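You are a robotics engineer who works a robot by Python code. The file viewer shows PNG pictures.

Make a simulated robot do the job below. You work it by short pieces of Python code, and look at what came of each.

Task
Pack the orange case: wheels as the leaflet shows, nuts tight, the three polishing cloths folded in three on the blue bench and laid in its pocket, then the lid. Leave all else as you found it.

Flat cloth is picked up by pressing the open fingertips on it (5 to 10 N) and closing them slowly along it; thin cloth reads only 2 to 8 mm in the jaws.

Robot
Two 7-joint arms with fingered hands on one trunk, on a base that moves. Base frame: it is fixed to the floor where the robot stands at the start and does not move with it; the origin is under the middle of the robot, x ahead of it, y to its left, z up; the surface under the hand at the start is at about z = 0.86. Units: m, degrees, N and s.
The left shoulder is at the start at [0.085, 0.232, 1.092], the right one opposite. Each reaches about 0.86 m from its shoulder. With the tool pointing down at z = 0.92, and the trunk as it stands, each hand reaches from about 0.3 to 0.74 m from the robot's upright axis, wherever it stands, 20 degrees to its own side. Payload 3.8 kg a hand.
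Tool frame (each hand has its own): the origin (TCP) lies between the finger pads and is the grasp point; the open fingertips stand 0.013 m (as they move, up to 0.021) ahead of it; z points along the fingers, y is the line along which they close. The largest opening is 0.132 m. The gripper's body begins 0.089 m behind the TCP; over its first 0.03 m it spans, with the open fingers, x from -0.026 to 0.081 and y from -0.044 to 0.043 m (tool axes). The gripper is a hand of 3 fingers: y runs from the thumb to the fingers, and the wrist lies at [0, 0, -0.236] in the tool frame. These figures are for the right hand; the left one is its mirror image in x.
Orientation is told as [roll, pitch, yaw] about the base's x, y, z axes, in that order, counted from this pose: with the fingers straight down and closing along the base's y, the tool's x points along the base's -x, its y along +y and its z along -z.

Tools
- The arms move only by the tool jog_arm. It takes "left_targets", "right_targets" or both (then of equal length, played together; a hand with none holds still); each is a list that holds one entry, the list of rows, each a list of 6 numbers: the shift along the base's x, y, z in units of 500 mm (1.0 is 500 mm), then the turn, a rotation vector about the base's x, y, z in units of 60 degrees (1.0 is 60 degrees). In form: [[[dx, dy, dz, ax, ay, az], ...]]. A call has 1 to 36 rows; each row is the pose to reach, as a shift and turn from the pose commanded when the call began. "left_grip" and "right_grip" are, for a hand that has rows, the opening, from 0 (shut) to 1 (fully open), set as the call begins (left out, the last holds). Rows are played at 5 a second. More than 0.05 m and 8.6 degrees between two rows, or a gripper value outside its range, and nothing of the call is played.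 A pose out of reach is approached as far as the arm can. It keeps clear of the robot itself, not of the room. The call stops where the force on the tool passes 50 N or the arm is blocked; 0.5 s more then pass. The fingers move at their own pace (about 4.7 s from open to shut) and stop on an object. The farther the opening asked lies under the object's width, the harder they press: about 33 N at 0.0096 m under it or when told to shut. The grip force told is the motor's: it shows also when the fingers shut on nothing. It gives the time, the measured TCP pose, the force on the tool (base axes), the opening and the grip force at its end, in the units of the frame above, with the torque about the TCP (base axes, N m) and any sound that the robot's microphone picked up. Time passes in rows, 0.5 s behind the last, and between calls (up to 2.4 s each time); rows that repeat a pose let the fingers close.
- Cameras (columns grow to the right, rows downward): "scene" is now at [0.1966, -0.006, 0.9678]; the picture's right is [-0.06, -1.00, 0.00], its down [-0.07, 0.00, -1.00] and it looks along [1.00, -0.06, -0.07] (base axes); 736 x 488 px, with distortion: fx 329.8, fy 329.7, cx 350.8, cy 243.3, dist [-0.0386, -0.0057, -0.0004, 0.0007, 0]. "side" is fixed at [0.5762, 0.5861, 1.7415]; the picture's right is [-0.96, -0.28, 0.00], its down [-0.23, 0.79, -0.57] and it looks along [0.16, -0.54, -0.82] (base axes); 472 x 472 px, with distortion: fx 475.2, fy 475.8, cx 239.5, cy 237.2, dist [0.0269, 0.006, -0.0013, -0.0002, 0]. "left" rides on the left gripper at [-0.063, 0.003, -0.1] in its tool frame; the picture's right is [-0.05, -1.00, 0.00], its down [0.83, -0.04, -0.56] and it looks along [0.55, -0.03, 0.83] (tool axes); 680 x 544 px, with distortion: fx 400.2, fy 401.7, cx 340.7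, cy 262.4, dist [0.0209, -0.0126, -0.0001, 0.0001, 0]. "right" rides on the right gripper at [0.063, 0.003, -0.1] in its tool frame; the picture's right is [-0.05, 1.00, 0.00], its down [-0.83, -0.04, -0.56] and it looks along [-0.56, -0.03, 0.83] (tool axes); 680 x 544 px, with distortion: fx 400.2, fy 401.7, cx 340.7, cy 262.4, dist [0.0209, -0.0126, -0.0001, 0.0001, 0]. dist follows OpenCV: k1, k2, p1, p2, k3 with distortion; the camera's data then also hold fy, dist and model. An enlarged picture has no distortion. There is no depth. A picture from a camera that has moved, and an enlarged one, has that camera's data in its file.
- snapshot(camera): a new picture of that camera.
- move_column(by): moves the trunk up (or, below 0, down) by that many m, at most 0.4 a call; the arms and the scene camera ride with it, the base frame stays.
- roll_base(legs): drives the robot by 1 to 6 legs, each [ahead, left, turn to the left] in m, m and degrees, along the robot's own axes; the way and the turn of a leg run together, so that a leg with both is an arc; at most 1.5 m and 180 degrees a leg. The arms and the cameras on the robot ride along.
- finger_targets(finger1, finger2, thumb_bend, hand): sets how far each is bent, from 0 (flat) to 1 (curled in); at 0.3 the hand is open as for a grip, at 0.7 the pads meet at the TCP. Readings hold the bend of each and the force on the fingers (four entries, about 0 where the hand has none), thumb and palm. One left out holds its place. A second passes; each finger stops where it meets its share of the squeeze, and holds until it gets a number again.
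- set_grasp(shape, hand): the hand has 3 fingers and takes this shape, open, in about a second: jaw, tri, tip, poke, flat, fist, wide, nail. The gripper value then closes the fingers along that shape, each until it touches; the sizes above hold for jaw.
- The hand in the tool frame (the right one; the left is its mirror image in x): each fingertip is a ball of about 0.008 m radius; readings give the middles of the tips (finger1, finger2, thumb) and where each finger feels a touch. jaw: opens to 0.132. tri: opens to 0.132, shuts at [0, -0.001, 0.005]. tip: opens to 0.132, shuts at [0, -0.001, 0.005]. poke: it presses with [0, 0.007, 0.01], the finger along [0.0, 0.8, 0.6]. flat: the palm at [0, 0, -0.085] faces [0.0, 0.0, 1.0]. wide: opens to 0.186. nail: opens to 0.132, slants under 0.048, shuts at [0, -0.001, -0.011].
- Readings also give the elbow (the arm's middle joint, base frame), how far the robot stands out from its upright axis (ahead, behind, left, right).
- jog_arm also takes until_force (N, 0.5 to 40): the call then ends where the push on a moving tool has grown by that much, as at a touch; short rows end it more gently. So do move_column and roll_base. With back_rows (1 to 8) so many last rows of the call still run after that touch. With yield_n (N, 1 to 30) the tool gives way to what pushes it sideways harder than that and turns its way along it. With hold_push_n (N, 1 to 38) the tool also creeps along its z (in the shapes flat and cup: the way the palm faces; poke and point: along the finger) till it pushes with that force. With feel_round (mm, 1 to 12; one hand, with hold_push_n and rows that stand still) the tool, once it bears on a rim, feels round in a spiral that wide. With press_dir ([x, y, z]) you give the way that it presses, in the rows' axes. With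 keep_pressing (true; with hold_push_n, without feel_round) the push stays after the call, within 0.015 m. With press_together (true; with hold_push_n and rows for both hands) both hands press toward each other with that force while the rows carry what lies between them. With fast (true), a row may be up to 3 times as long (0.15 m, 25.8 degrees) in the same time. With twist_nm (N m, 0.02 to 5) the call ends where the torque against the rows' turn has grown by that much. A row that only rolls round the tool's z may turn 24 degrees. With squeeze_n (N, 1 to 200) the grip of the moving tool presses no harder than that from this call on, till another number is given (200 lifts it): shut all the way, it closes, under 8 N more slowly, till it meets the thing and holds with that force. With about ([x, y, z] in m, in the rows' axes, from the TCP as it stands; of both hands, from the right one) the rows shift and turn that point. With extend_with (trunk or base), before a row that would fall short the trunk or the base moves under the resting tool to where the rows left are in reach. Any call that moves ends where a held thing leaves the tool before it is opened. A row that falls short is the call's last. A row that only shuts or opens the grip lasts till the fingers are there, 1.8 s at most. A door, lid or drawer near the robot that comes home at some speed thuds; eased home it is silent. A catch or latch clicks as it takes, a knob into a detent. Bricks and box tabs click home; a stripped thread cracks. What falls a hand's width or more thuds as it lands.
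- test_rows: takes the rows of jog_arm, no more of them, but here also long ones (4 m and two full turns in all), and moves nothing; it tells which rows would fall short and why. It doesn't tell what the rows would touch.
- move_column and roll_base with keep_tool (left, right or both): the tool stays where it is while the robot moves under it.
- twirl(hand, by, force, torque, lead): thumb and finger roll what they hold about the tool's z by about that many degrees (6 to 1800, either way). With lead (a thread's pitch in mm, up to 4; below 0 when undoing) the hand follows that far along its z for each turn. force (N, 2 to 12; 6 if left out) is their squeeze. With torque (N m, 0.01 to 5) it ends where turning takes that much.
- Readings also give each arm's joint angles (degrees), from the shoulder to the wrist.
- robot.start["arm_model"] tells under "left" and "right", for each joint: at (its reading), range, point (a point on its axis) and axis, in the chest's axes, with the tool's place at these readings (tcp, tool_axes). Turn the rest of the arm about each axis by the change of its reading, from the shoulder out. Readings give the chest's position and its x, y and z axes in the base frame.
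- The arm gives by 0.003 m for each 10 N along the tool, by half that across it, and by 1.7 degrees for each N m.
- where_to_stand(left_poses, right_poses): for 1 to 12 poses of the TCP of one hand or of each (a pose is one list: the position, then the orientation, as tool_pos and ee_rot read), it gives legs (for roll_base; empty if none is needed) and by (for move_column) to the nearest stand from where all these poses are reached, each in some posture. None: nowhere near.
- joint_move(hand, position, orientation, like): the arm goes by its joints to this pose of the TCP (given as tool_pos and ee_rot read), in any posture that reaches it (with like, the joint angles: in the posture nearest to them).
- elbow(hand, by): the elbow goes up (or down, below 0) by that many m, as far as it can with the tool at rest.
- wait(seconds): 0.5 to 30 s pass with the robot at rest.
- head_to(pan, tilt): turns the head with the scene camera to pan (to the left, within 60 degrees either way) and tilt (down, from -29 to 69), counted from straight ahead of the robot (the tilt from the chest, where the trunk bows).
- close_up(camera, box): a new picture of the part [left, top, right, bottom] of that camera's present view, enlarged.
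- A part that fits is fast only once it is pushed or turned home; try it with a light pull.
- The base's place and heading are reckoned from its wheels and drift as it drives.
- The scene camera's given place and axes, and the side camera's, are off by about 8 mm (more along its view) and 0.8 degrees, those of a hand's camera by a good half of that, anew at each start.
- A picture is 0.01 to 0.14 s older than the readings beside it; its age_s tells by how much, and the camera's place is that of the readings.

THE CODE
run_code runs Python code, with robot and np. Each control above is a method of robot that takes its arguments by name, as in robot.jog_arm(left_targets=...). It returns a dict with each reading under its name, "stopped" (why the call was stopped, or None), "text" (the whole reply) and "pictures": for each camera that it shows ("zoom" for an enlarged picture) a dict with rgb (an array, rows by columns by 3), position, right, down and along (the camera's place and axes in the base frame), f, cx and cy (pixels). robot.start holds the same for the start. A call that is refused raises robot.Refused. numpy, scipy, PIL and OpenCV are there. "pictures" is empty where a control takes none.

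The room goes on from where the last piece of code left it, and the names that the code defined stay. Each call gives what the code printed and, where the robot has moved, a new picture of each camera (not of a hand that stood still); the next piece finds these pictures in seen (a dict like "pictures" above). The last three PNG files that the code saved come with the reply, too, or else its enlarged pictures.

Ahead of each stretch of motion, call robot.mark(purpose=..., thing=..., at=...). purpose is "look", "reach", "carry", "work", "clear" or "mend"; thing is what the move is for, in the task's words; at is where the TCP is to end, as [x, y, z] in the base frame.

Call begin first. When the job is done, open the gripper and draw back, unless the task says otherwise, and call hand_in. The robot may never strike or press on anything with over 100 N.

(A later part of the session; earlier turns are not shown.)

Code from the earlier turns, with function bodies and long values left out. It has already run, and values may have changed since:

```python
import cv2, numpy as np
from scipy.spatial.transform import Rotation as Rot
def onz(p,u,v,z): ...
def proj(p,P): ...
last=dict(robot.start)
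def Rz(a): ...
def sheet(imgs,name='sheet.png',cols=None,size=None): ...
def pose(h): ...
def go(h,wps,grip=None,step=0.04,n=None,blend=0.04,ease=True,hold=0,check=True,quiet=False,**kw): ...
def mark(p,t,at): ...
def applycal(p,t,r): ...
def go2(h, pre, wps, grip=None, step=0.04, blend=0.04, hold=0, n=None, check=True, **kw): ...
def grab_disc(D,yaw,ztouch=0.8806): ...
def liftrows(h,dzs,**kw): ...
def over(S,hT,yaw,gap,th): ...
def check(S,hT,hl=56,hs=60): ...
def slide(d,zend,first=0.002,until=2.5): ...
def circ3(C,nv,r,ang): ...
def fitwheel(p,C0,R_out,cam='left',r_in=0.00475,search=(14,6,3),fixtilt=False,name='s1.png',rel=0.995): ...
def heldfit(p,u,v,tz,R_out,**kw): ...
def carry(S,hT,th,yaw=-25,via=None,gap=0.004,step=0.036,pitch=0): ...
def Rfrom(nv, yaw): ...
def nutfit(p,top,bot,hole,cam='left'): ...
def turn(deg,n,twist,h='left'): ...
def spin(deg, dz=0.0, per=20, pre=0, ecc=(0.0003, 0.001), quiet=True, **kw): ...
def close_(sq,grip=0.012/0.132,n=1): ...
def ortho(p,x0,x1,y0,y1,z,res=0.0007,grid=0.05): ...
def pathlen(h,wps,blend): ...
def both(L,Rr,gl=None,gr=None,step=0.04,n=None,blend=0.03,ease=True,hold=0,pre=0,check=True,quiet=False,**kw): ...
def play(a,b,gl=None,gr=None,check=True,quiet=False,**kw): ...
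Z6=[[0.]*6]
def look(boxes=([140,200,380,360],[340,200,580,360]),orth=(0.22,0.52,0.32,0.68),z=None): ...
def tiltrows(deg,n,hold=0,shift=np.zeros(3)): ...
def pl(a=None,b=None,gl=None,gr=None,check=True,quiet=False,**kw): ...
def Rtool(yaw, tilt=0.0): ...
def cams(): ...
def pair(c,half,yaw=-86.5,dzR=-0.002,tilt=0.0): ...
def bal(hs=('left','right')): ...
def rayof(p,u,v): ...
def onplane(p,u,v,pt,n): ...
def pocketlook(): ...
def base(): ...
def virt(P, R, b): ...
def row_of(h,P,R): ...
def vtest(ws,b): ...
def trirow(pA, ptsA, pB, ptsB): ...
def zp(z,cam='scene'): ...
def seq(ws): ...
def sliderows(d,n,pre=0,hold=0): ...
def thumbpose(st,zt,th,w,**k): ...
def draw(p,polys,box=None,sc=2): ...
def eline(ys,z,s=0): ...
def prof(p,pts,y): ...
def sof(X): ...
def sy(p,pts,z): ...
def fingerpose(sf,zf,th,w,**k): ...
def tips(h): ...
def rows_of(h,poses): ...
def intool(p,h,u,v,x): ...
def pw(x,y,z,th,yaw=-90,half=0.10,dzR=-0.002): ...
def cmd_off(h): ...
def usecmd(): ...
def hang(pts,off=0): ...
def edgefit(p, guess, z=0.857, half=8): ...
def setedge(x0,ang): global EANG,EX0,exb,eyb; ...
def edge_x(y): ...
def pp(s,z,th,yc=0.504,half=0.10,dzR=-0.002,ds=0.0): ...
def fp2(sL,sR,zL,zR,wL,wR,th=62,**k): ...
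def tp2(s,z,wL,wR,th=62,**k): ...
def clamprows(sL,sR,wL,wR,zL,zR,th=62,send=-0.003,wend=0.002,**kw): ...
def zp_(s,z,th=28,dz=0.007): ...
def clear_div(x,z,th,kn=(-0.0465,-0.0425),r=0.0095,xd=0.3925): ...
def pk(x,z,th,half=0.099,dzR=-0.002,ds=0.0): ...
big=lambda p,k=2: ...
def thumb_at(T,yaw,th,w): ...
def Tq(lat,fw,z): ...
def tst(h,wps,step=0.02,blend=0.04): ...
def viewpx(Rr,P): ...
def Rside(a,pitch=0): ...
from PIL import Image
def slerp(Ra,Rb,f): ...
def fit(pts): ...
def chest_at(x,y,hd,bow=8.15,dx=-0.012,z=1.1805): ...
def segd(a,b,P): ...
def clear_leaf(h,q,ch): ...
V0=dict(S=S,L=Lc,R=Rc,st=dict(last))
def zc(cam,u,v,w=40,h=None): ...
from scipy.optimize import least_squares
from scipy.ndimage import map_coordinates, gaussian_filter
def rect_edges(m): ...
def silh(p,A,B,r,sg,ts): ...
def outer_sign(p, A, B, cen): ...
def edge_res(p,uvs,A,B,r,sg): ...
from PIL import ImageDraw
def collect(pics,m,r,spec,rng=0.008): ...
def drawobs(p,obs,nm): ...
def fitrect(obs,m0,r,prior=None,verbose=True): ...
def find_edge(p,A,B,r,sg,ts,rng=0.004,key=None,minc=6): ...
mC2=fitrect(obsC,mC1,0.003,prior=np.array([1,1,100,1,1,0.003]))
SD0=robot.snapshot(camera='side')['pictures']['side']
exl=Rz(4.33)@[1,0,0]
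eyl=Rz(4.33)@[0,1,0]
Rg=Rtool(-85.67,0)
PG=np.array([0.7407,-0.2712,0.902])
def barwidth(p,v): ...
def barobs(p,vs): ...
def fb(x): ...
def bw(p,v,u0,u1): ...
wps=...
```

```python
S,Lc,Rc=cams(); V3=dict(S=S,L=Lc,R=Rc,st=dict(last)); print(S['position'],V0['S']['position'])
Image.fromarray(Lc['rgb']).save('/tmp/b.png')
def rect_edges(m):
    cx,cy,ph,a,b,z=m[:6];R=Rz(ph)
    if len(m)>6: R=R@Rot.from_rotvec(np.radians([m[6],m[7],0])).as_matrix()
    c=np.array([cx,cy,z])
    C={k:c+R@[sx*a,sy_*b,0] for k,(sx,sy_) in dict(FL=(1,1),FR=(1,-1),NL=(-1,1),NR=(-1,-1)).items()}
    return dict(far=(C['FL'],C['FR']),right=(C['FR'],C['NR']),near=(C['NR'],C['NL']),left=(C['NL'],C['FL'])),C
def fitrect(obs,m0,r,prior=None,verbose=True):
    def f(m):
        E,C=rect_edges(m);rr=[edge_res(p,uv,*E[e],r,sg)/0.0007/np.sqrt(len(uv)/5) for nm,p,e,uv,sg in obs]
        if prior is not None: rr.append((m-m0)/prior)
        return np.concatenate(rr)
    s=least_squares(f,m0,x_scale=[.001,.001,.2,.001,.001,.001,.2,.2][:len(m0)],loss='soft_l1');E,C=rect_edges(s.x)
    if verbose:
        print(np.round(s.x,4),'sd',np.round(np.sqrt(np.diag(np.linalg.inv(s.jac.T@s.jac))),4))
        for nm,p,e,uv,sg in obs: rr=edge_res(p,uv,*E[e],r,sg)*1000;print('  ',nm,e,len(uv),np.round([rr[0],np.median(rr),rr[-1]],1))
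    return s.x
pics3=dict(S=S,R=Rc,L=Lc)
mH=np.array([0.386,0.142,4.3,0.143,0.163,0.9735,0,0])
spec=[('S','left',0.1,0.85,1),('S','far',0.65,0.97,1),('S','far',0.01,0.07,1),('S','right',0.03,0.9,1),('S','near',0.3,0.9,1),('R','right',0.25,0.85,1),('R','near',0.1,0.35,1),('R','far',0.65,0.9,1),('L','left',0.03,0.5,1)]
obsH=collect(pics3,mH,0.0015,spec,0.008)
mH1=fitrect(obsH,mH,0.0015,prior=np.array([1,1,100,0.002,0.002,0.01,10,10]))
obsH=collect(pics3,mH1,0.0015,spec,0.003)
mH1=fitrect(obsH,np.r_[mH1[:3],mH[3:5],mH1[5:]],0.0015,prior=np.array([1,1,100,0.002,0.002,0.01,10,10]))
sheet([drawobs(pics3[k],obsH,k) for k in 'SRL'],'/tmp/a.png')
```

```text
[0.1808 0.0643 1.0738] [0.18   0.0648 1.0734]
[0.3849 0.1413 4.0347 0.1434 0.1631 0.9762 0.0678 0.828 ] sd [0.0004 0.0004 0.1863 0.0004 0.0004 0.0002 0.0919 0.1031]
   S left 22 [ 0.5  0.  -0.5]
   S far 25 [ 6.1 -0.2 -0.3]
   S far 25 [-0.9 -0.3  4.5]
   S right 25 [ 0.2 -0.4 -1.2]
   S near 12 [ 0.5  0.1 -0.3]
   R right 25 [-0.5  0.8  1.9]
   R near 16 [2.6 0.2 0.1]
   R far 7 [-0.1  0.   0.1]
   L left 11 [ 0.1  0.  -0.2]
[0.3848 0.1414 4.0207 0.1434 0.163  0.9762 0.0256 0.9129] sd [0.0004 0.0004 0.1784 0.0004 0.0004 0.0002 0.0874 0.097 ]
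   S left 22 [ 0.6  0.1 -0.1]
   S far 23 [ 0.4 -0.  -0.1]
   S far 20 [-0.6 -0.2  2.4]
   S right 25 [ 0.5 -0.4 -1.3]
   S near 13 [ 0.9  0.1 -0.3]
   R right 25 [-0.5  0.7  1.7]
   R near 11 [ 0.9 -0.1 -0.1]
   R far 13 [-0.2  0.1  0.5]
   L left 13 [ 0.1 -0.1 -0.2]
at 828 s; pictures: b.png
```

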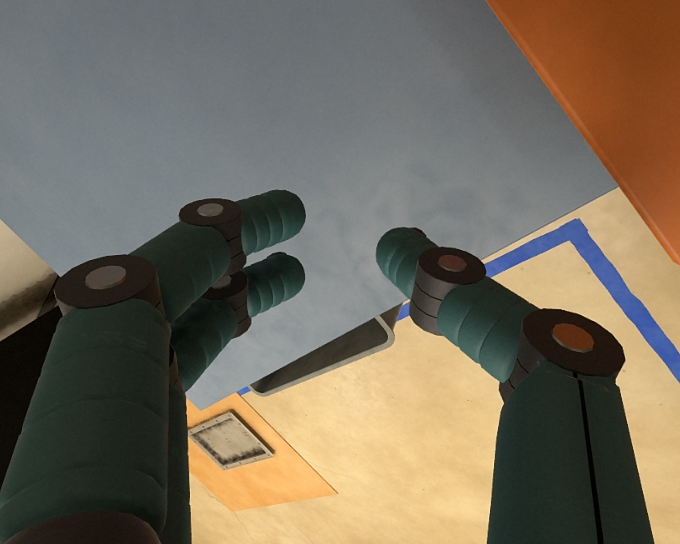

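View /tmp/a.png

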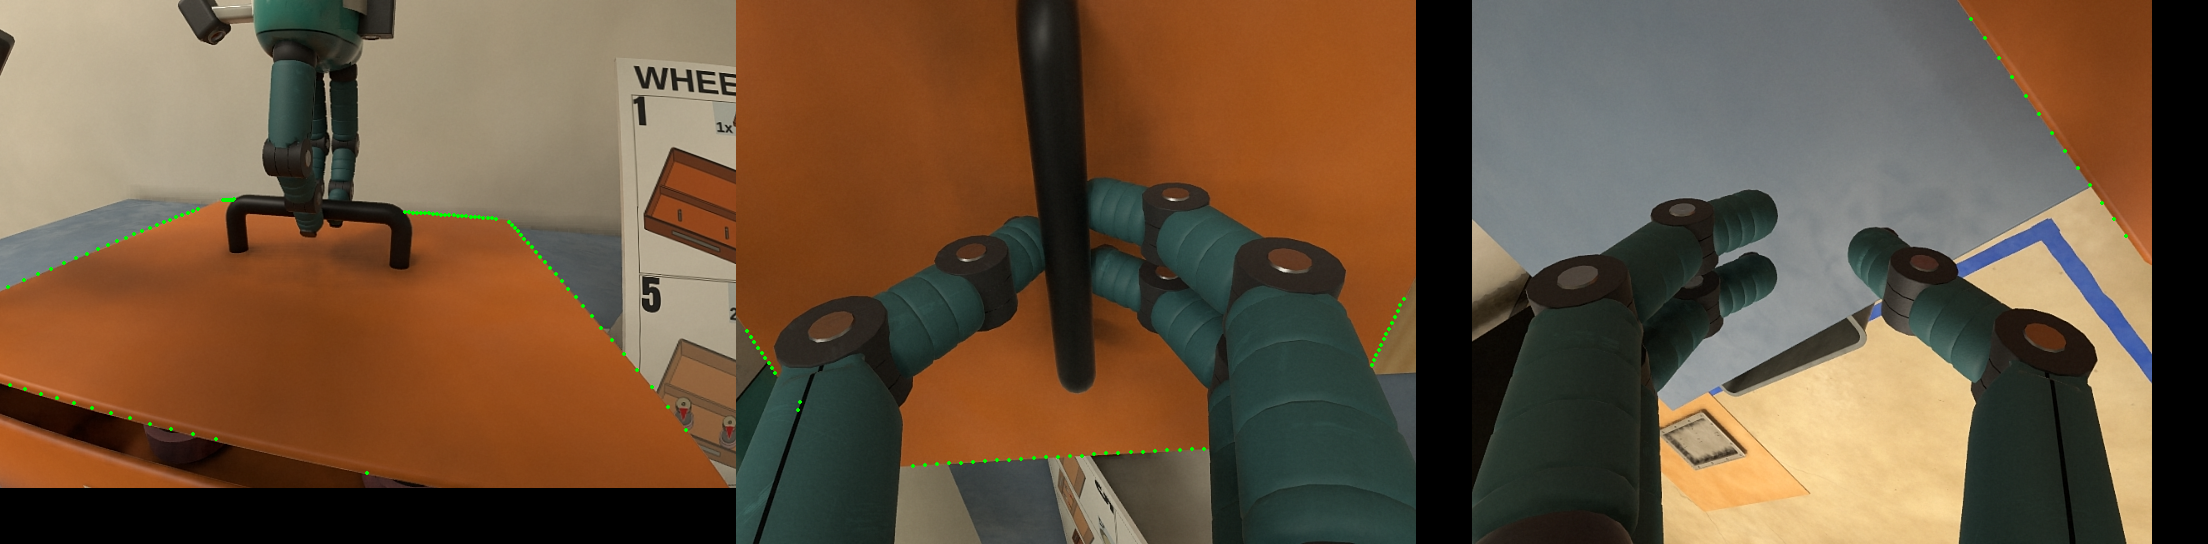

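```python
P,R=pose('right')
Rn=Rz(0.27)@Rot.from_rotvec(eyl*np.radians(-0.9)).as_matrix()@R
Pn=P+[0.0012,-0.0007,-0.022]
mark('carry','lid of the orange case',Pn)
r=go('right',[(Pn,Rn)],n=5,hold=2)
S,Lc,Rc=cams(); V4=dict(S=S,L=Lc,R=Rc,st=dict(last));pics4=dict(S=S,R=Rc,L=Lc)
m0=np.array([0.387,0.1407,4.3,0.143,0.163,0.954,0,0])
obsH=collect(pics4,m0,0.0015,spec,0.004)
mH2=fitrect(obsH,m0,0.0015,prior=np.array([1,1,100,0.002,0.002,0.01,10,10]))
z1=zc('side',330,385,40);z2=zc('side',345,235,40);z3=zc('left',620,140,60);z4=zc('scene',70,430,70)
sheet([z1,z2],'/tmp/a.png');sheet([z3,z4],'/tmp/b.png')
```

```text
t 829.8 stopped: None
right pos [0.3875, 0.1406, 0.9876] rot [0.9, 0.1, -85.9] F [0.5, 0.2, -4.3] T [-0.02, 0.06, -0.01] gap 0.0112 gf 31.6
   q [101.6, 61.2, -84.5, 117.9, 99.5, -79.7, 117.7] elb [0.513, -0.125, 1.2742] ff [13.5, 13.5, 0.0, 0.1, 26.5, 0.0] tips [[0.0119, 0.0109, 0.0038], [-0.0116, 0.0107, 0.0032], [0.0, -0.0124, 0.0037]]
base [0.0153, -0.0364, 45.2] chest [0.0063, -0.047, 1.1806] [0.6992, 0.701, -0.14] travel [-0.478, 0.004]
  >> right_touch: [[0.012, 0.0076, 0.0019], [-0.0109, 0.0072, 0.0027], [-0.0007, -0.0062, 0.0012]]
  >> right joints allow a turn about the tool's z of: [50.0, -290.0]
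[0.3864 0.1417 3.9361 0.1432 0.1626 0.9544 0.0746 0.2406] sd [0.0004 0.0003 0.1536 0.0004 0.0004 0.0002 0.0891 0.1096]
   S left 23 [ 0.4  0.1 -0.3]
   S far 25 [-0.1 -0.1 -0.4]
   S far 25 [-0.2 -0.1 -0.1]
   S right 25 [ 0.3 -0.2 -1.4]
   S near 11 [ 0.6  0.1 -0.3]
   R right 25 [-0.2  0.6  1.5]
   R near 13 [ 2.1 -0.1 -0.1]
   R far 11 [-0.1  0.   0.7]
   L left 12 [ 0.1 -0.1 -0.2]
at 830 s; pictures: scene, right, side, a.png, b.png
```

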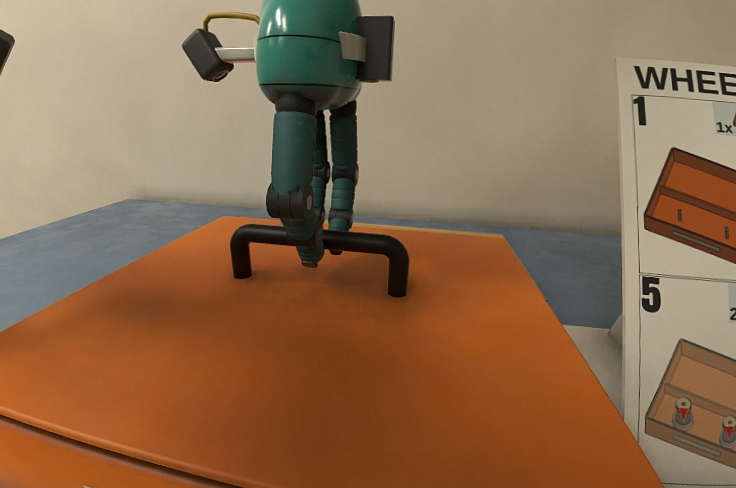

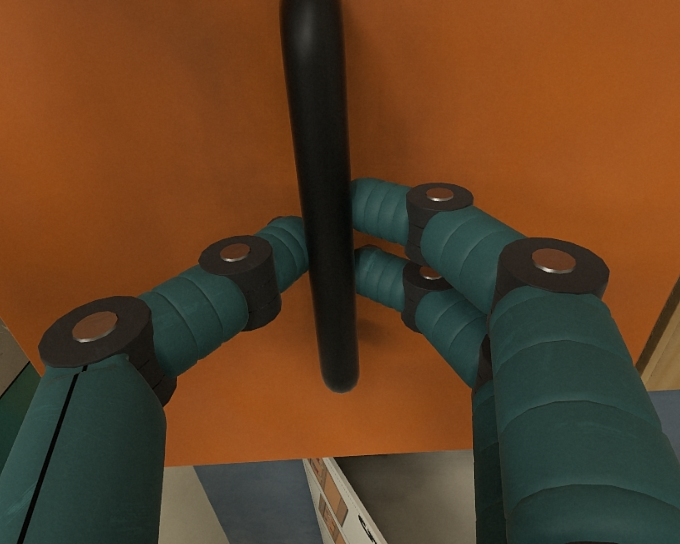

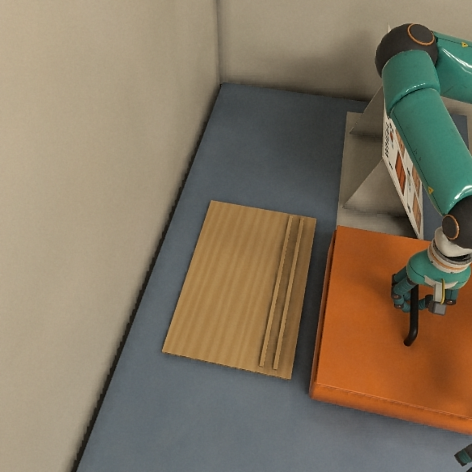

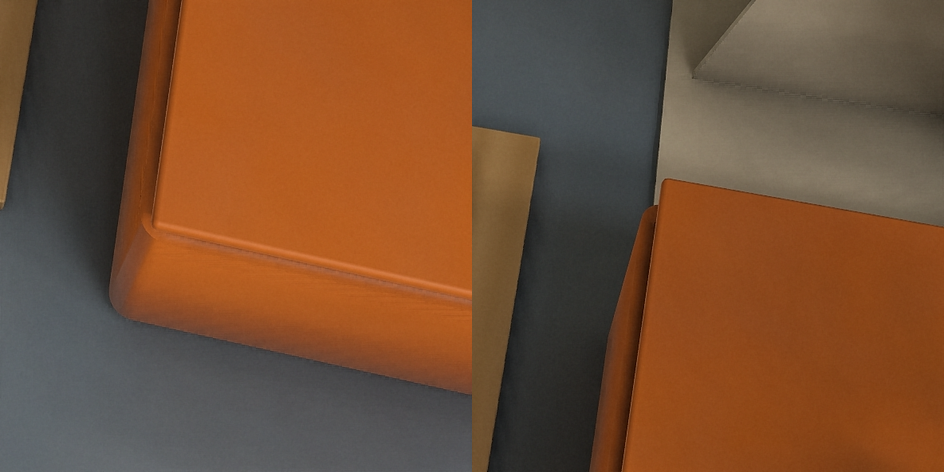

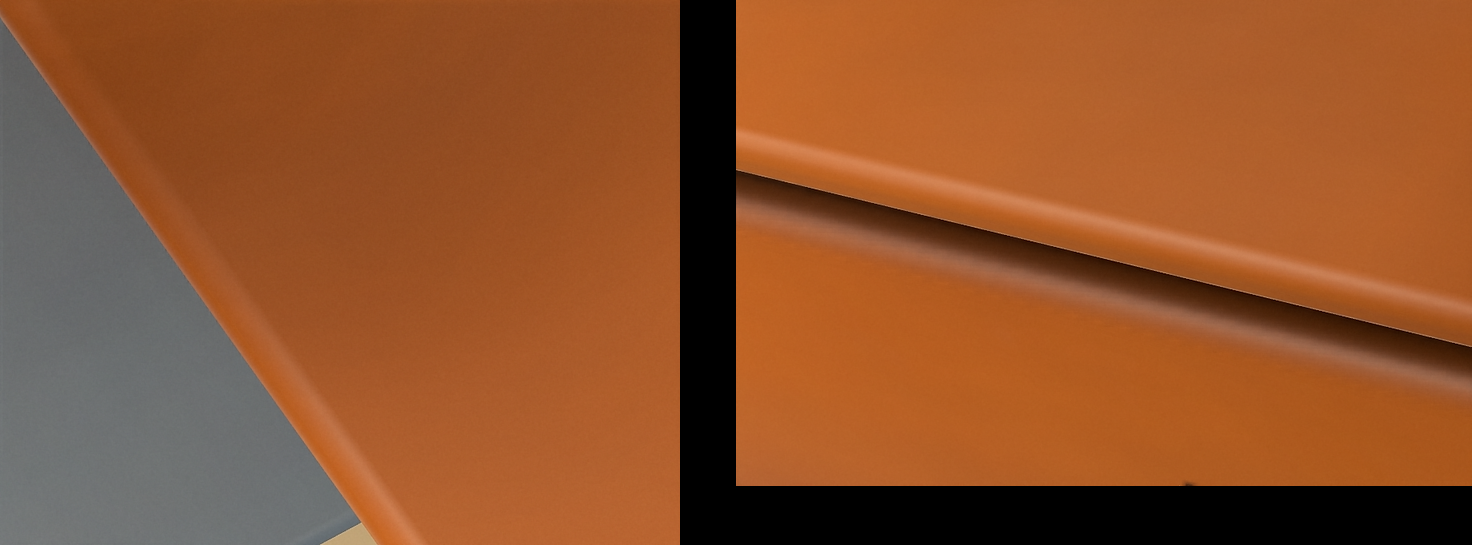

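```python
SDz=zc('side',385,315,87); SD1=robot.snapshot(camera='side')['pictures']['side']
def withcal(p,x):
    q=dict(p);pos,R2=applycal(p,x[:3],x[3:6]);q['position']=pos;q['right'],q['down'],q['along']=R2[:,0],R2[:,1],R2[:,2];return q
# rough side-camera correction from corner points of the lid (now, and as it lay on the bench)
_,Cn=rect_edges(np.r_[mH2[:3],mH2[3:5]+0.0015,mH2[5]+0.001,mH2[6:]]);_,Cb=rect_edges(np.r_[0.7405,-0.2705,4.4,0.1447,0.1643,0.866])
pts=[(z1,153,227,Cn['FL']),(z2,663-472,179,Cn['FR']),(SD0,232.5,98.5,Cb['FR']),(SD0,337,112.5,Cb['NR']),(SD0,323.5,207,Cb['NL']),(SD0,202,188.5,Cb['FL'])]
def f(x):
    rr=[]
    for p,u,v,X in pts:
        q=withcal(p,x);rr+=list((proj(q,X[None])[0]-[u,v])/p['f']/(0.0005 if p is not SD0 else 0.002))
    return np.r_[rr,x[:3]/0.012,x[3:]/0.02]
sc=least_squares(f,np.zeros(6),x_scale=0.005);print(np.round(sc.x,4),np.round(sc.fun,1))
def ovl(p,models):
    I=Image.fromarray(p['rgb']);d=ImageDraw.Draw(I)
    for m,col in models:
        E,_=rect_edges(m)
        for A,B in E.values():
            for u,v in proj(p,np.array([A+(B-A)*t for t in np.linspace(0,1,70)])): d.ellipse([u-0.8,v-0.8,u+0.8,v+0.8],fill=col)
    return np.array(I)
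mO=np.r_[mC2[:3],mC2[3:5]+0.003,mC2[5]];mB=np.r_[mO[:5],0.861]
sheet([ovl(withcal(z,sc.x),[(mO,(0,255,0)),(mB,(0,255,255))]) for z in (z1,z2)],'/tmp/a.png')
q0=withcal(SD0,sc.x);Image.fromarray(ovl(q0,[(mO,(0,255,0))])).crop((290,210,472,450)).resize((728,960),Image.BICUBIC).save('/tmp/b.png')
```

```text
[ 0.0181 -0.005  -0.0026 -0.0078 -0.0166  0.0031] [-0.2 -0.2  0.9  0.1 -0.6 -0.1 -0.2 -0.1 -1.7  0.8 -0.5 -0.1  1.5 -0.4
 -0.2 -0.4 -0.8  0.2]
at 830 s; pictures: a.png, b.png
```

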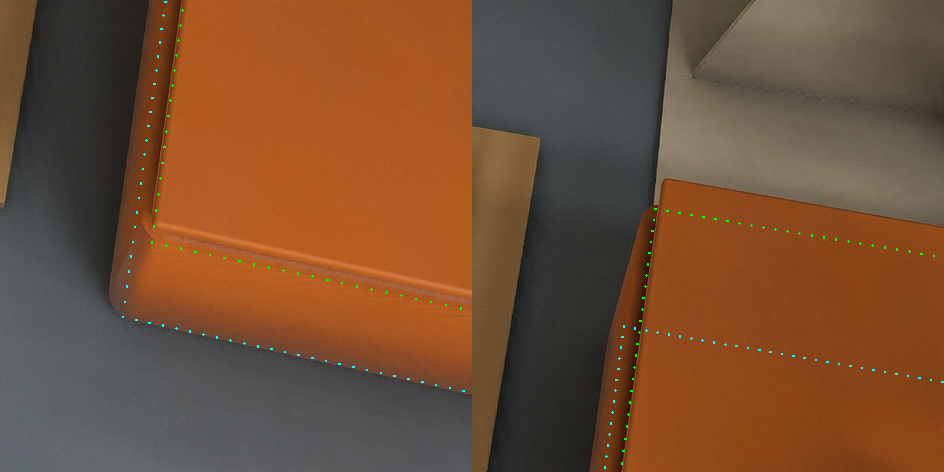

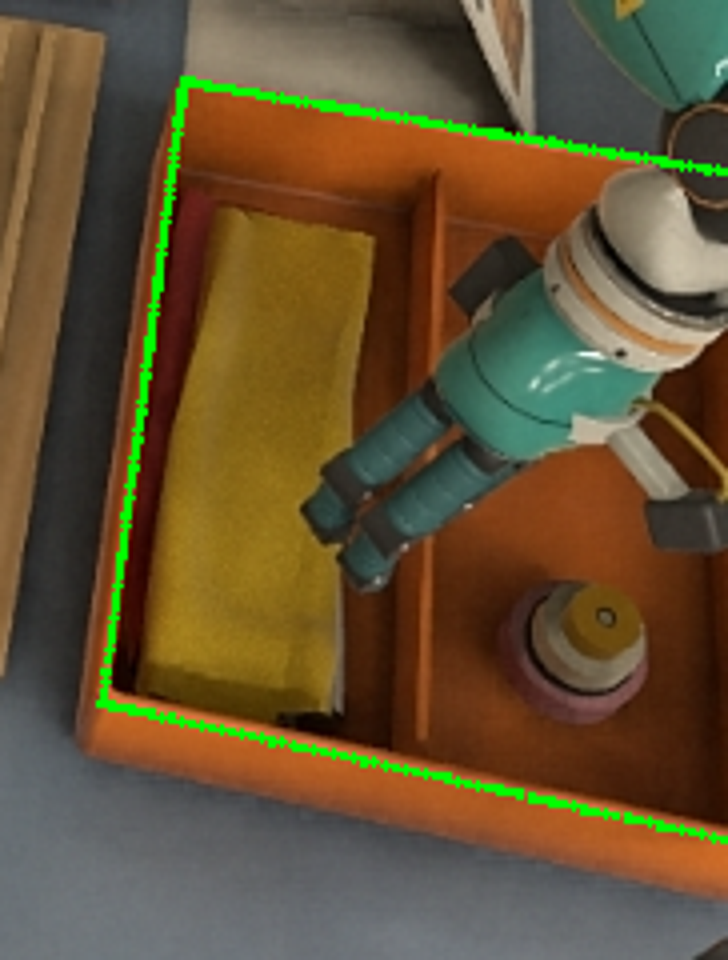

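```python
def rowedge(p,v,u0,u1,key,sgn):
    g=gaussian_filter(p['rgb'].astype(float),(2,0.7,0))[v];ch=key(g);d=sgn*np.diff(ch[u0:u1]);k=int(np.argmax(d));lo,hi=max(0,k-2),min(len(d),k+3);w=np.clip(d[lo:hi],0,None)
    return u0+(w*np.arange(lo,hi)).sum()/w.sum()+0.5
def loc(X): return np.array([(X-[0.387,0.1407,0])@(Rz(4.29)@[1,0,0]),(X-[0.387,0.1407,0])@(Rz(4.29)@[0,1,0])])
z5=zc('side',325,310,40);z6=zc('side',430,410,40);z7=zc('side',385,235,40)
for nm,z in (('z2',z2),('z5',z5),('z1',z1)):
    q=withcal(z,sc.x);En,_=rect_edges(np.r_[mH2[:3],mH2[3:5]+0.0015,mH2[5:]]);Eb,_=rect_edges(mB)
    for lab,E,zz,key in (('lid',En,0.9544,lambda g:g[:,0]),('casebottom',Eb,0.861,lambda g:g[:,0]-1.4*g[:,1])):
        A,B=E['far'];uv=proj(q,np.array([A+(B-A)*t for t in np.linspace(0.04,0.96,24)]));out=[]
        for u,v in uv:
            if 5<v<466 and 30<u<440:
                w=(8,8) if lab=='lid' else (28,0)
                uu_=rowedge(z,int(v),int(u)-w[0],int(u)+w[1],key,1);out.append(np.round(loc(onz(q,uu_,int(v),zz)),4).tolist())
        print(nm,lab,out[::2])
sheet([z5,z6,z7],'/tmp/a.png')
print(withcal(z1,sc.x)['position'])
```

```text
z2 lid [[0.1447, -0.0587], [0.1446, -0.0847], [0.1445, -0.1112], [0.1443, -0.1372]]
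z2 casebottom [[0.1492, -0.1101], [0.1487, -0.1361]]
z5 lid [[0.1456, 0.0989], [0.1455, 0.0727], [0.1453, 0.0462], [0.1451, 0.0202], [0.145, -0.0063], [0.1449, -0.0322]]
z5 casebottom [[0.1488, 0.0596], [0.1492, 0.0336], [0.1487, 0.0073], [0.1489, -0.0185], [0.1486, -0.0447], [0.1487, -0.0709], [0.1492, -0.0968]]
z1 lid [[0.146, 0.1513], [0.1458, 0.125], [0.1456, 0.0988]]
z1 casebottom [[0.1487, 0.1511], [0.1492, 0.125], [0.1492, 0.0988], [0.1487, 0.0727]]
[0.5596 0.5785 1.7464]
at 830 s; pictures: a.png
```

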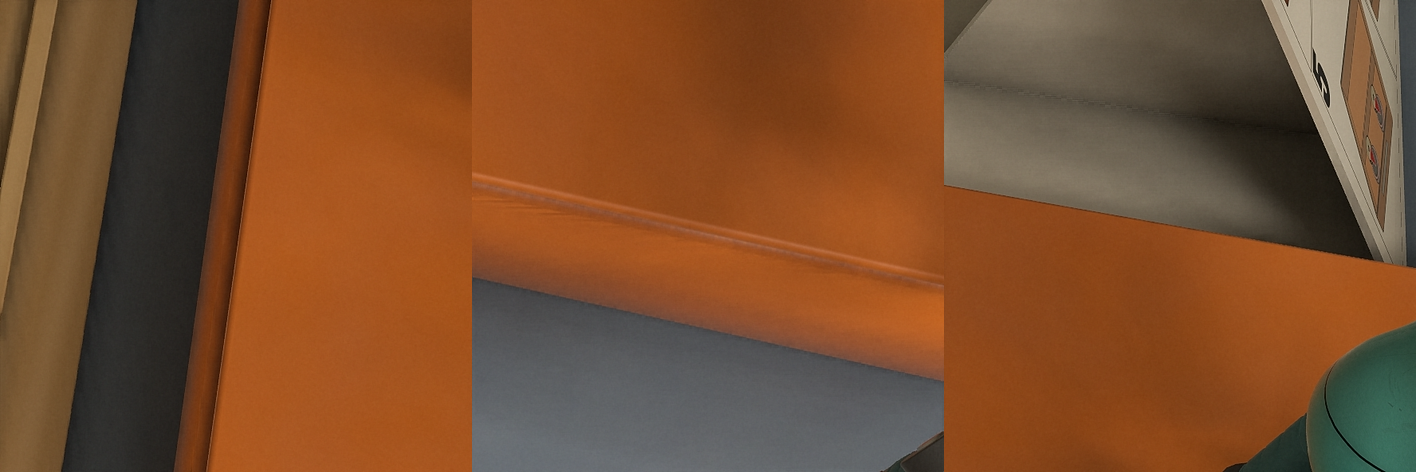

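```python
P,R=pose('right')
Rn=Rz(0.35)@Rot.from_rotvec(eyl*np.radians(-0.15)).as_matrix()@R
P1=P+exl*0.0027-eyl*0.0009
mark('carry','lid of the orange case',P1+[0,0,-0.013])
rows=[row_of('right',P1+[0,0,dz],Rn) for dz in (0,-0.001,-0.0025,-0.004,-0.0055,-0.007,-0.0085,-0.010,-0.0115,-0.013,-0.0145,-0.016,-0.0175)]
r=pl(None,rows,until_force=9)
```

```text
t 833.2 stopped: stopped in row 13 (right hand): the force on the tool changed by as much as was asked; the commanded pose now lies on the row's line, as far along as the tool got
right pos [0.3904, 0.1396, 0.9741] rot [1.4, 0.1, -85.4] F [0.3, 0.4, -4.3] T [-0.05, 0.02, -0.02] gap 0.0053 gf 31.7
   q [100.2, 61.0, -85.2, 118.2, 97.2, -78.8, 117.5] elb [0.5141, -0.1252, 1.267] ff [0.1, 0.0, 0.1, 0.1, 0.0, 0.1] tips [[0.0123, 0.0022, 0.0007], [-0.0118, 0.0016, 0.0007], [0.0001, -0.002, -0.0012]]
base [0.0152, -0.0364, 45.2] chest [0.0062, -0.0471, 1.1806] [0.6992, 0.701, -0.1401] travel [-0.478, 0.004]
  >> right joints allow a turn about the tool's z of: [50.0, -290.0]
  >> stopped in row 13 (right hand): the force on the tool changed by as much as was asked; the commanded pose now lies on the row's line, as far along as the tool got
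at 833 s; pictures: scene, right, side
```

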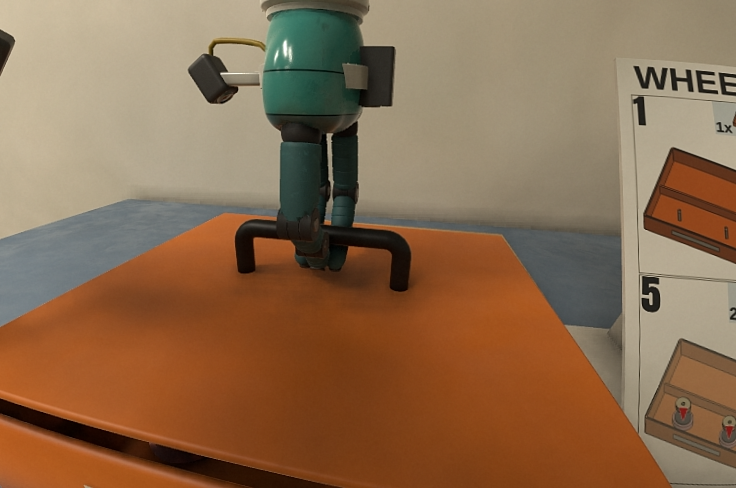

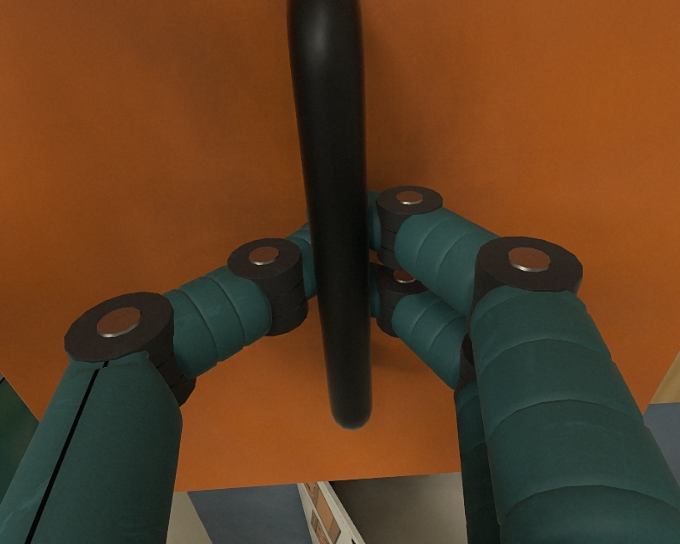

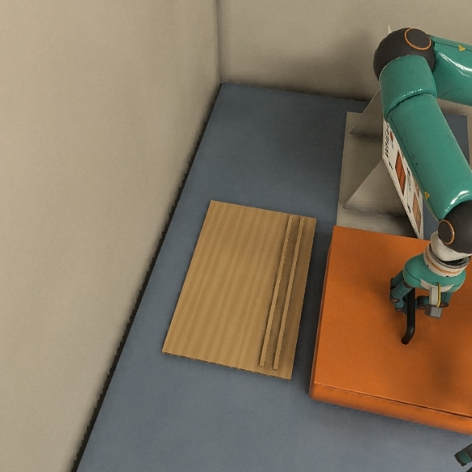

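```python
def lidfit(m0,rng=0.006):
    S,Lc,Rc=cams();pc=dict(S=S,R=Rc,L=Lc);m=np.array(m0,float)
    for g_ in (rng,0.003):
        o=collect(pc,m,0.0015,spec,g_)
        m=fitrect(o,np.r_[m[:3],0.1432,0.1627,m[5:]],0.0015,prior=np.array([1,1,100,0.0005,0.0005,0.01,10,10]),verbose=g_==0.003)
    return m,pc,o
mH3,pc,o=lidfit([0.389,0.141,4.3,0.143,0.163,0.957,0,0])
def sidefar(zl):
    out=[]
    for (u,v) in ((345,250),(325,310),(325,370)):
        z=zc('side',u,v,40);q=withcal(z,sc.x);En,_=rect_edges(np.r_[zl[:3],zl[3:5]+0.0015,zl[5:]]);Eb,_=rect_edges(np.r_[mB[:3],0.149,mB[4:]]);row=[]
        for E,key,w in ((En,lambda g:g[:,0],(9,9)),(Eb,lambda g:g[:,0]-1.4*g[:,1],(14,8))):
            A,B=E['far'];X=np.array([A+(B-A)*t for t in np.linspace(0.04,0.96,24)]);uv=proj(q,X);pts=[]
            for (u_,v_),x in zip(uv,X):
                if 5<v_<466 and 30<u_<440: pts.append(loc(onz(q,rowedge(z,int(v_),int(u_)-w[0],int(u_)+w[1],key,1),int(v_),x[2])))
            row.append(np.round(np.median(pts,0),4).tolist())
        out.append(row)
    return out
print(sidefar(mH3))
z1=zc('side',330,385,40);z2=zc('side',345,235,40);z4=zc('scene',320,255,60)
sheet([z1,z2,z4],'/tmp/a.png')
```

```text
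[0.3924 0.1413 4.6008 0.1434 0.1628 0.9559 0.6579 0.4347] sd [0.0004 0.0003 0.1504 0.0004 0.0003 0.0002 0.0811 0.1023]
   S left 23 [ 0.6  0.2 -0.3]
   S far 25 [-0.3 -0.3 -0.4]
   S far 25 [0.  0.  0.1]
   S right 25 [ 0.6 -0.3 -1.3]
   S near 15 [ 0.7  0.2 -0.4]
   R right 22 [-0.2  0.6  1.2]
   R near 9 [ 1.5 -0.3 -0.3]
   R far 10 [0.1 0.2 0.3]
   L left 12 [ 0.1 -0.1 -0.2]
[[[0.1498, -0.085], [0.1491, -0.1112]], [[0.1493, 0.0269], [0.1488, -0.0197]], [[0.149, 0.1123], [0.1492, 0.0912]]]
at 833 s; pictures: none, as the robot has not moved
```

```python
P,R=pose('right')
Rn=Rz(-0.3)@Rot.from_rotvec(eyl*np.radians(-0.3)+exl*np.radians(-0.4)).as_matrix()@R
P1=P-exl*0.0024-eyl*0.0005
mark('carry','lid of the orange case',P1+[0,0,-0.019])
rows=[row_of('right',P1+[0,0,dz],Rn) for dz in (0,-0.001)+tuple(-0.003-0.002*np.arange(13))]
r=pl(None,rows,until_force=10)
mH4,pc,o=lidfit([0.390,0.141,4.3,0.143,0.163,0.944,0,0])
```

```text
t 835.6 stopped: stopped in row 11 (right hand): the held thing left the tool; the commanded pose is now the measured one
right pos [0.3878, 0.1396, 0.9562] rot [1.4, -0.4, -85.4] F [0.2, 0.4, 0.1] T [-0.05, 0.01, -0.01] gap 0.0005 gf 31.5
   q [98.6, 59.7, -86.2, 118.2, 95.1, -77.9, 118.6] elb [0.515, -0.1191, 1.2572] ff [0.0, 0.0, 0.0, 0.0, 0.0, 0.0] tips [[0.0124, 0.0006, 0.0027], [-0.0123, 0.0013, 0.0023], [-0.0007, 0.0009, -0.0009]]
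base [0.0153, -0.0364, 45.2] chest [0.0062, -0.0471, 1.1806] [0.6993, 0.701, -0.1399] travel [-0.478, 0.004]
  >> right joints allow a turn about the tool's z of: [50.0, -290.0]
  >> stopped in row 11 (right hand): the held thing left the tool; the commanded pose is now the measured one
[ 0.3938  0.1412  3.9882  0.143   0.1622  0.9466  0.3198 -1.0231] sd [0.001  0.0003 0.1898 0.0004 0.0004 0.0003 0.0823 0.2003]
   S left 24 [-0.4  0.1  0.7]
   S far 25 [ 0.  -0.3 -0.1]
   S far 25 [ 0.5  0.  -0.3]
   S right 25 [ 0.8 -0.3 -1.6]
   R right 21 [-0.   0.6  0.8]
   R near 11 [ 2.3 -0.1 -0.2]
   R far 6 [0.  0.1 0.4]
   L left 11 [-0.1 -0.1 -0.1]
at 836 s; pictures: scene, right, side
```

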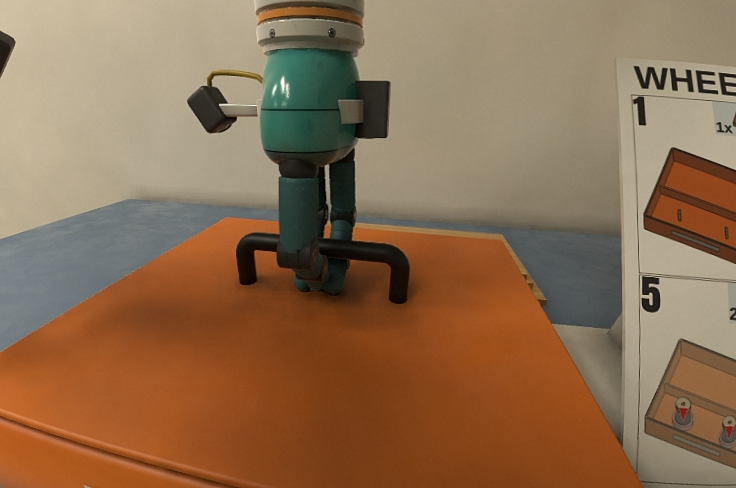

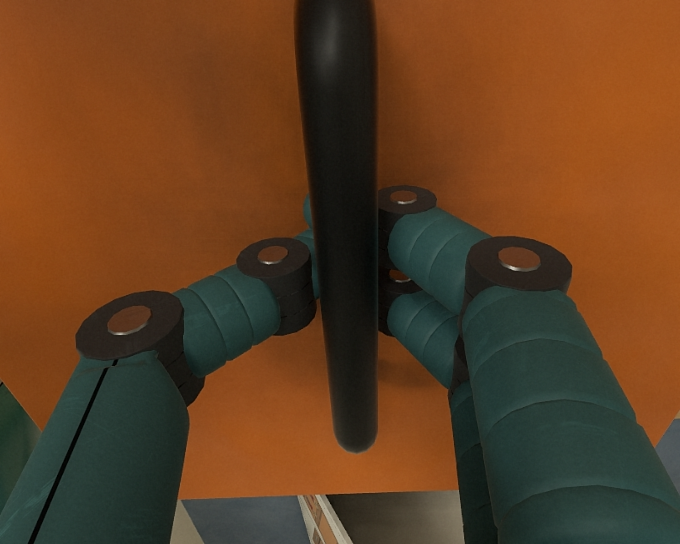

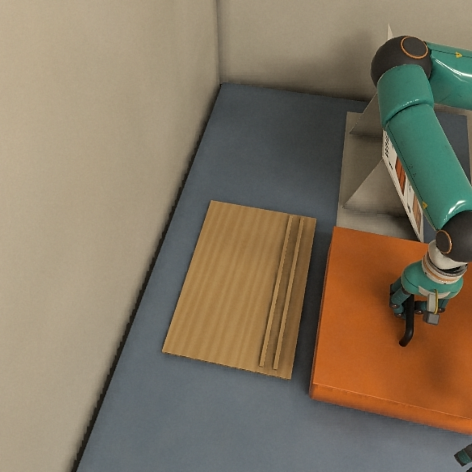

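```python
print(sidefar(mH4))
z1=zc('side',330,385,40);z2=zc('side',345,235,40);z6=zc('side',430,410,40)
z3=zc('left',620,140,60);z4=zc('scene',70,430,70);z8=zc('scene',220,450,55)
sheet([z1,z2,z6],'/tmp/a.png');sheet([z3,z4,z8],'/tmp/b.png')
Image.fromarray(pc['L']['rgb']).save('/tmp/c.png')
```

```text
[[[0.1499, -0.0862], [0.1488, -0.1112]], [[0.1499, 0.0249], [0.1492, -0.0197]], [[0.1543, 0.1111], [0.1493, 0.0912]]]
at 836 s; pictures: a.png, c.png
```

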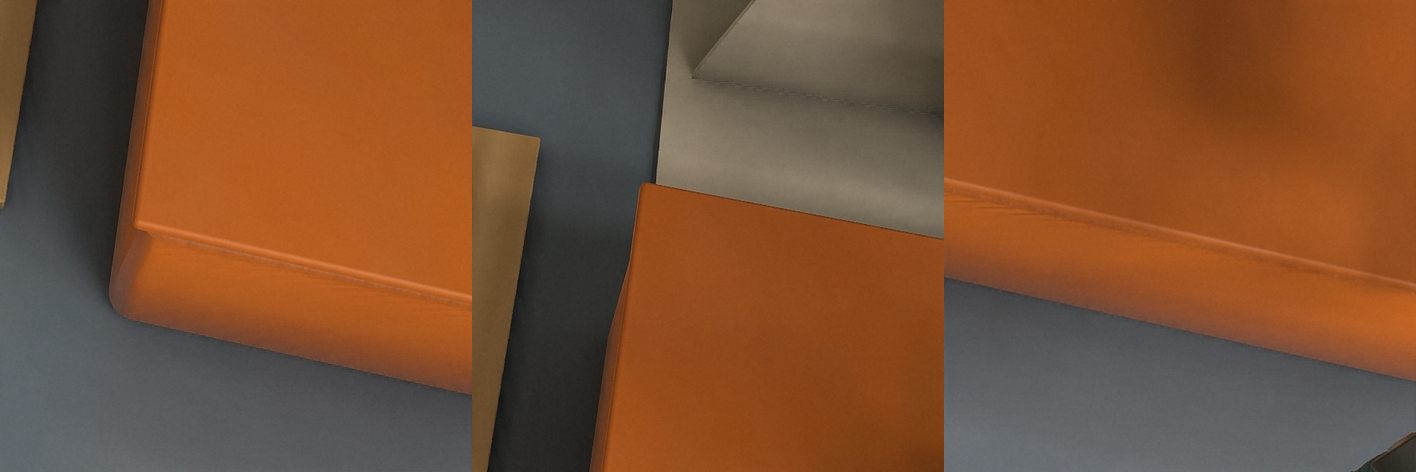

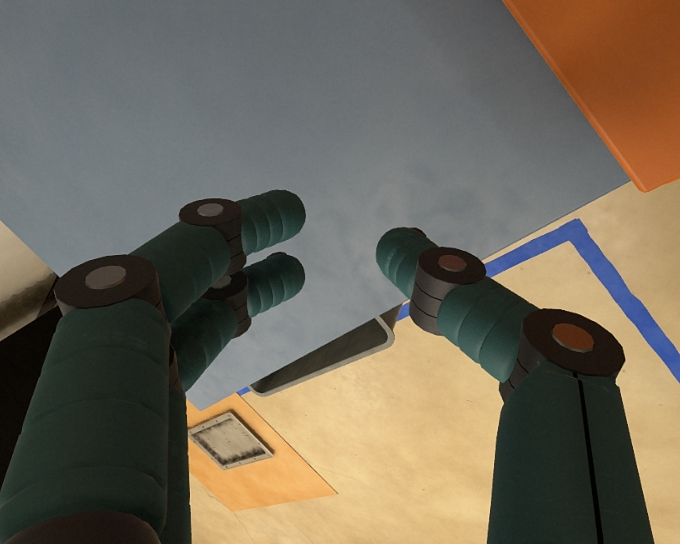

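View /tmp/b.png

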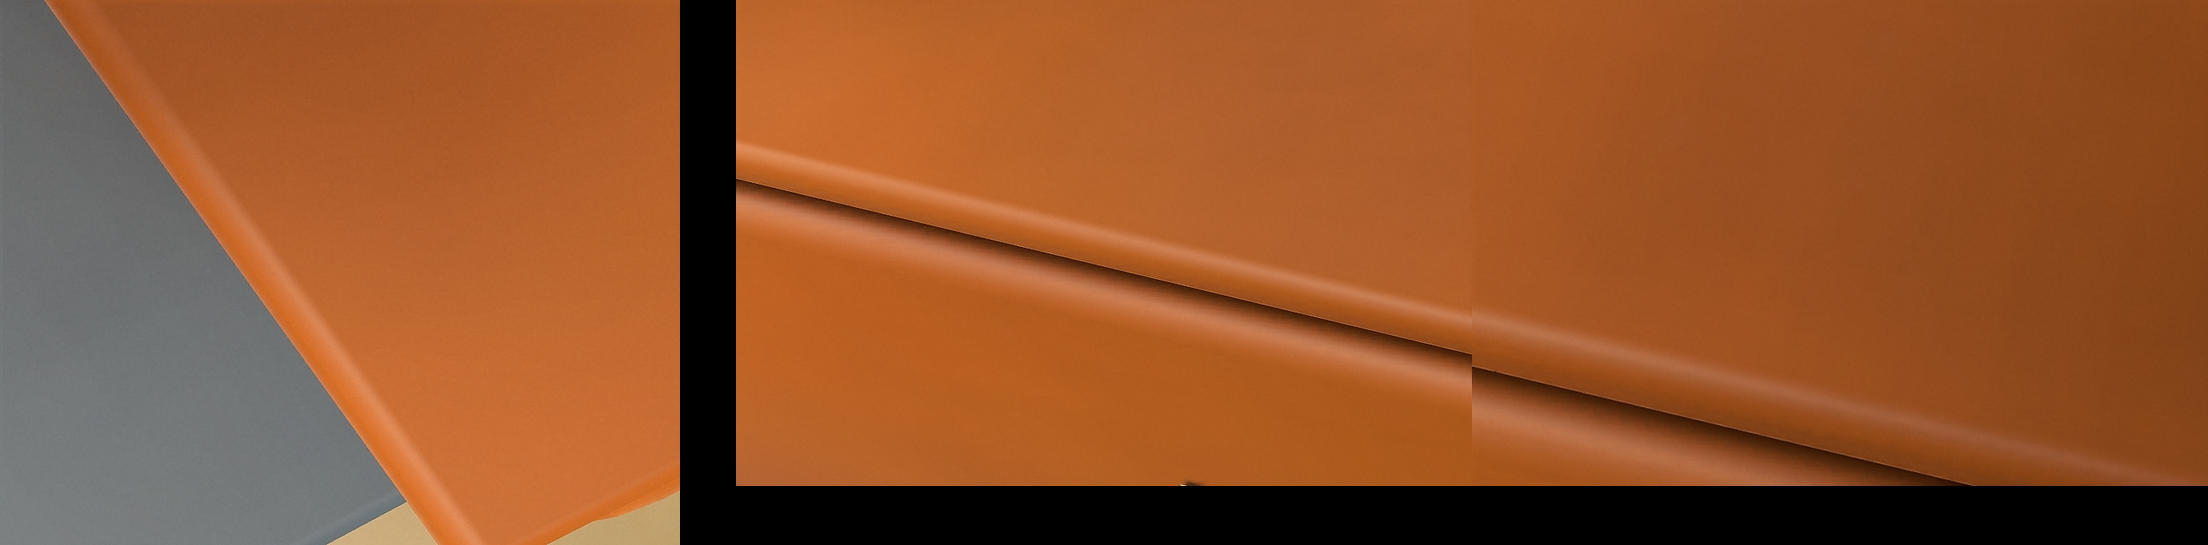

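```python
P,R=pose('right')
mark('work','lid of the orange case (seat it)',P-exl*0.0045-[0,0,0.003])
rows=sliderows(-exl*0.0048,6,pre=4,hold=3)
r=pl(None,rows,hold_push_n=7)
mH5,pc,o=lidfit([0.390,0.141,4.3,0.143,0.163,0.944,0,0]);print(sidefar(mH5))
z1=zc('side',330,385,40);z2=zc('side',345,235,40);z6=zc('side',430,410,40)
z3=zc('left',625,165,55);z4=zc('scene',70,430,70)
sheet([z1,z2,z6],'/tmp/a.png');sheet([z3,z4],'/tmp/b.png')
```

```text
t 838.8 stopped: None
right pos [0.3827, 0.1396, 0.9569] rot [1.3, -0.2, -85.4] F [0.5, -0.8, 8.8] T [-0.04, 0.16, -0.02] gap 0.0 gf 2.9
   q [98.5, 59.4, -86.0, 118.7, 95.0, -77.8, 119.4] elb [0.515, -0.118, 1.2569] ff [1.6, 1.8, 0.0, 0.0, 0.1, 0.0] tips [[0.0118, 0.001, 0.0025], [-0.0123, 0.0009, 0.0028], [0.0003, -0.0037, 0.0009]]
base [0.0152, -0.0365, 45.2] chest [0.0053, -0.0476, 1.1807] [0.6993, 0.7011, -0.1392] travel [-0.478, 0.004]
  >> right_touch: [[0.0121, 0.0162, -0.0198], [-0.0106, 0.0159, -0.0201], -]
  >> right joints allow a turn about the tool's z of: [50.0, -290.0]
[ 0.3932  0.1412  3.9367  0.143   0.1621  0.9466  0.2946 -1.0102] sd [0.001  0.0003 0.1934 0.0004 0.0004 0.0003 0.083  0.1996]
   S left 24 [-0.4  0.   0.8]
   S far 25 [-0.6 -0.3 -0.1]
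   S far 25 [-0.4 -0.1 -0.3]
   S right 25 [ 0.6 -0.5 -1.4]
   R right 21 [0.1 0.5 0.7]
   R near 10 [ 3.  -0.2 -0.2]
   R far 4 [0.1 0.1 0.2]
   L left 12 [-0.1 -0.1 -0.1]
[[[0.1493, -0.0863], [0.1492, -0.1112]], [[0.1492, 0.0248], [0.1489, -0.0197]], [[0.1496, 0.1097], [0.1488, 0.0911]]]
at 839 s; pictures: scene, right, side, a.png, b.png
```

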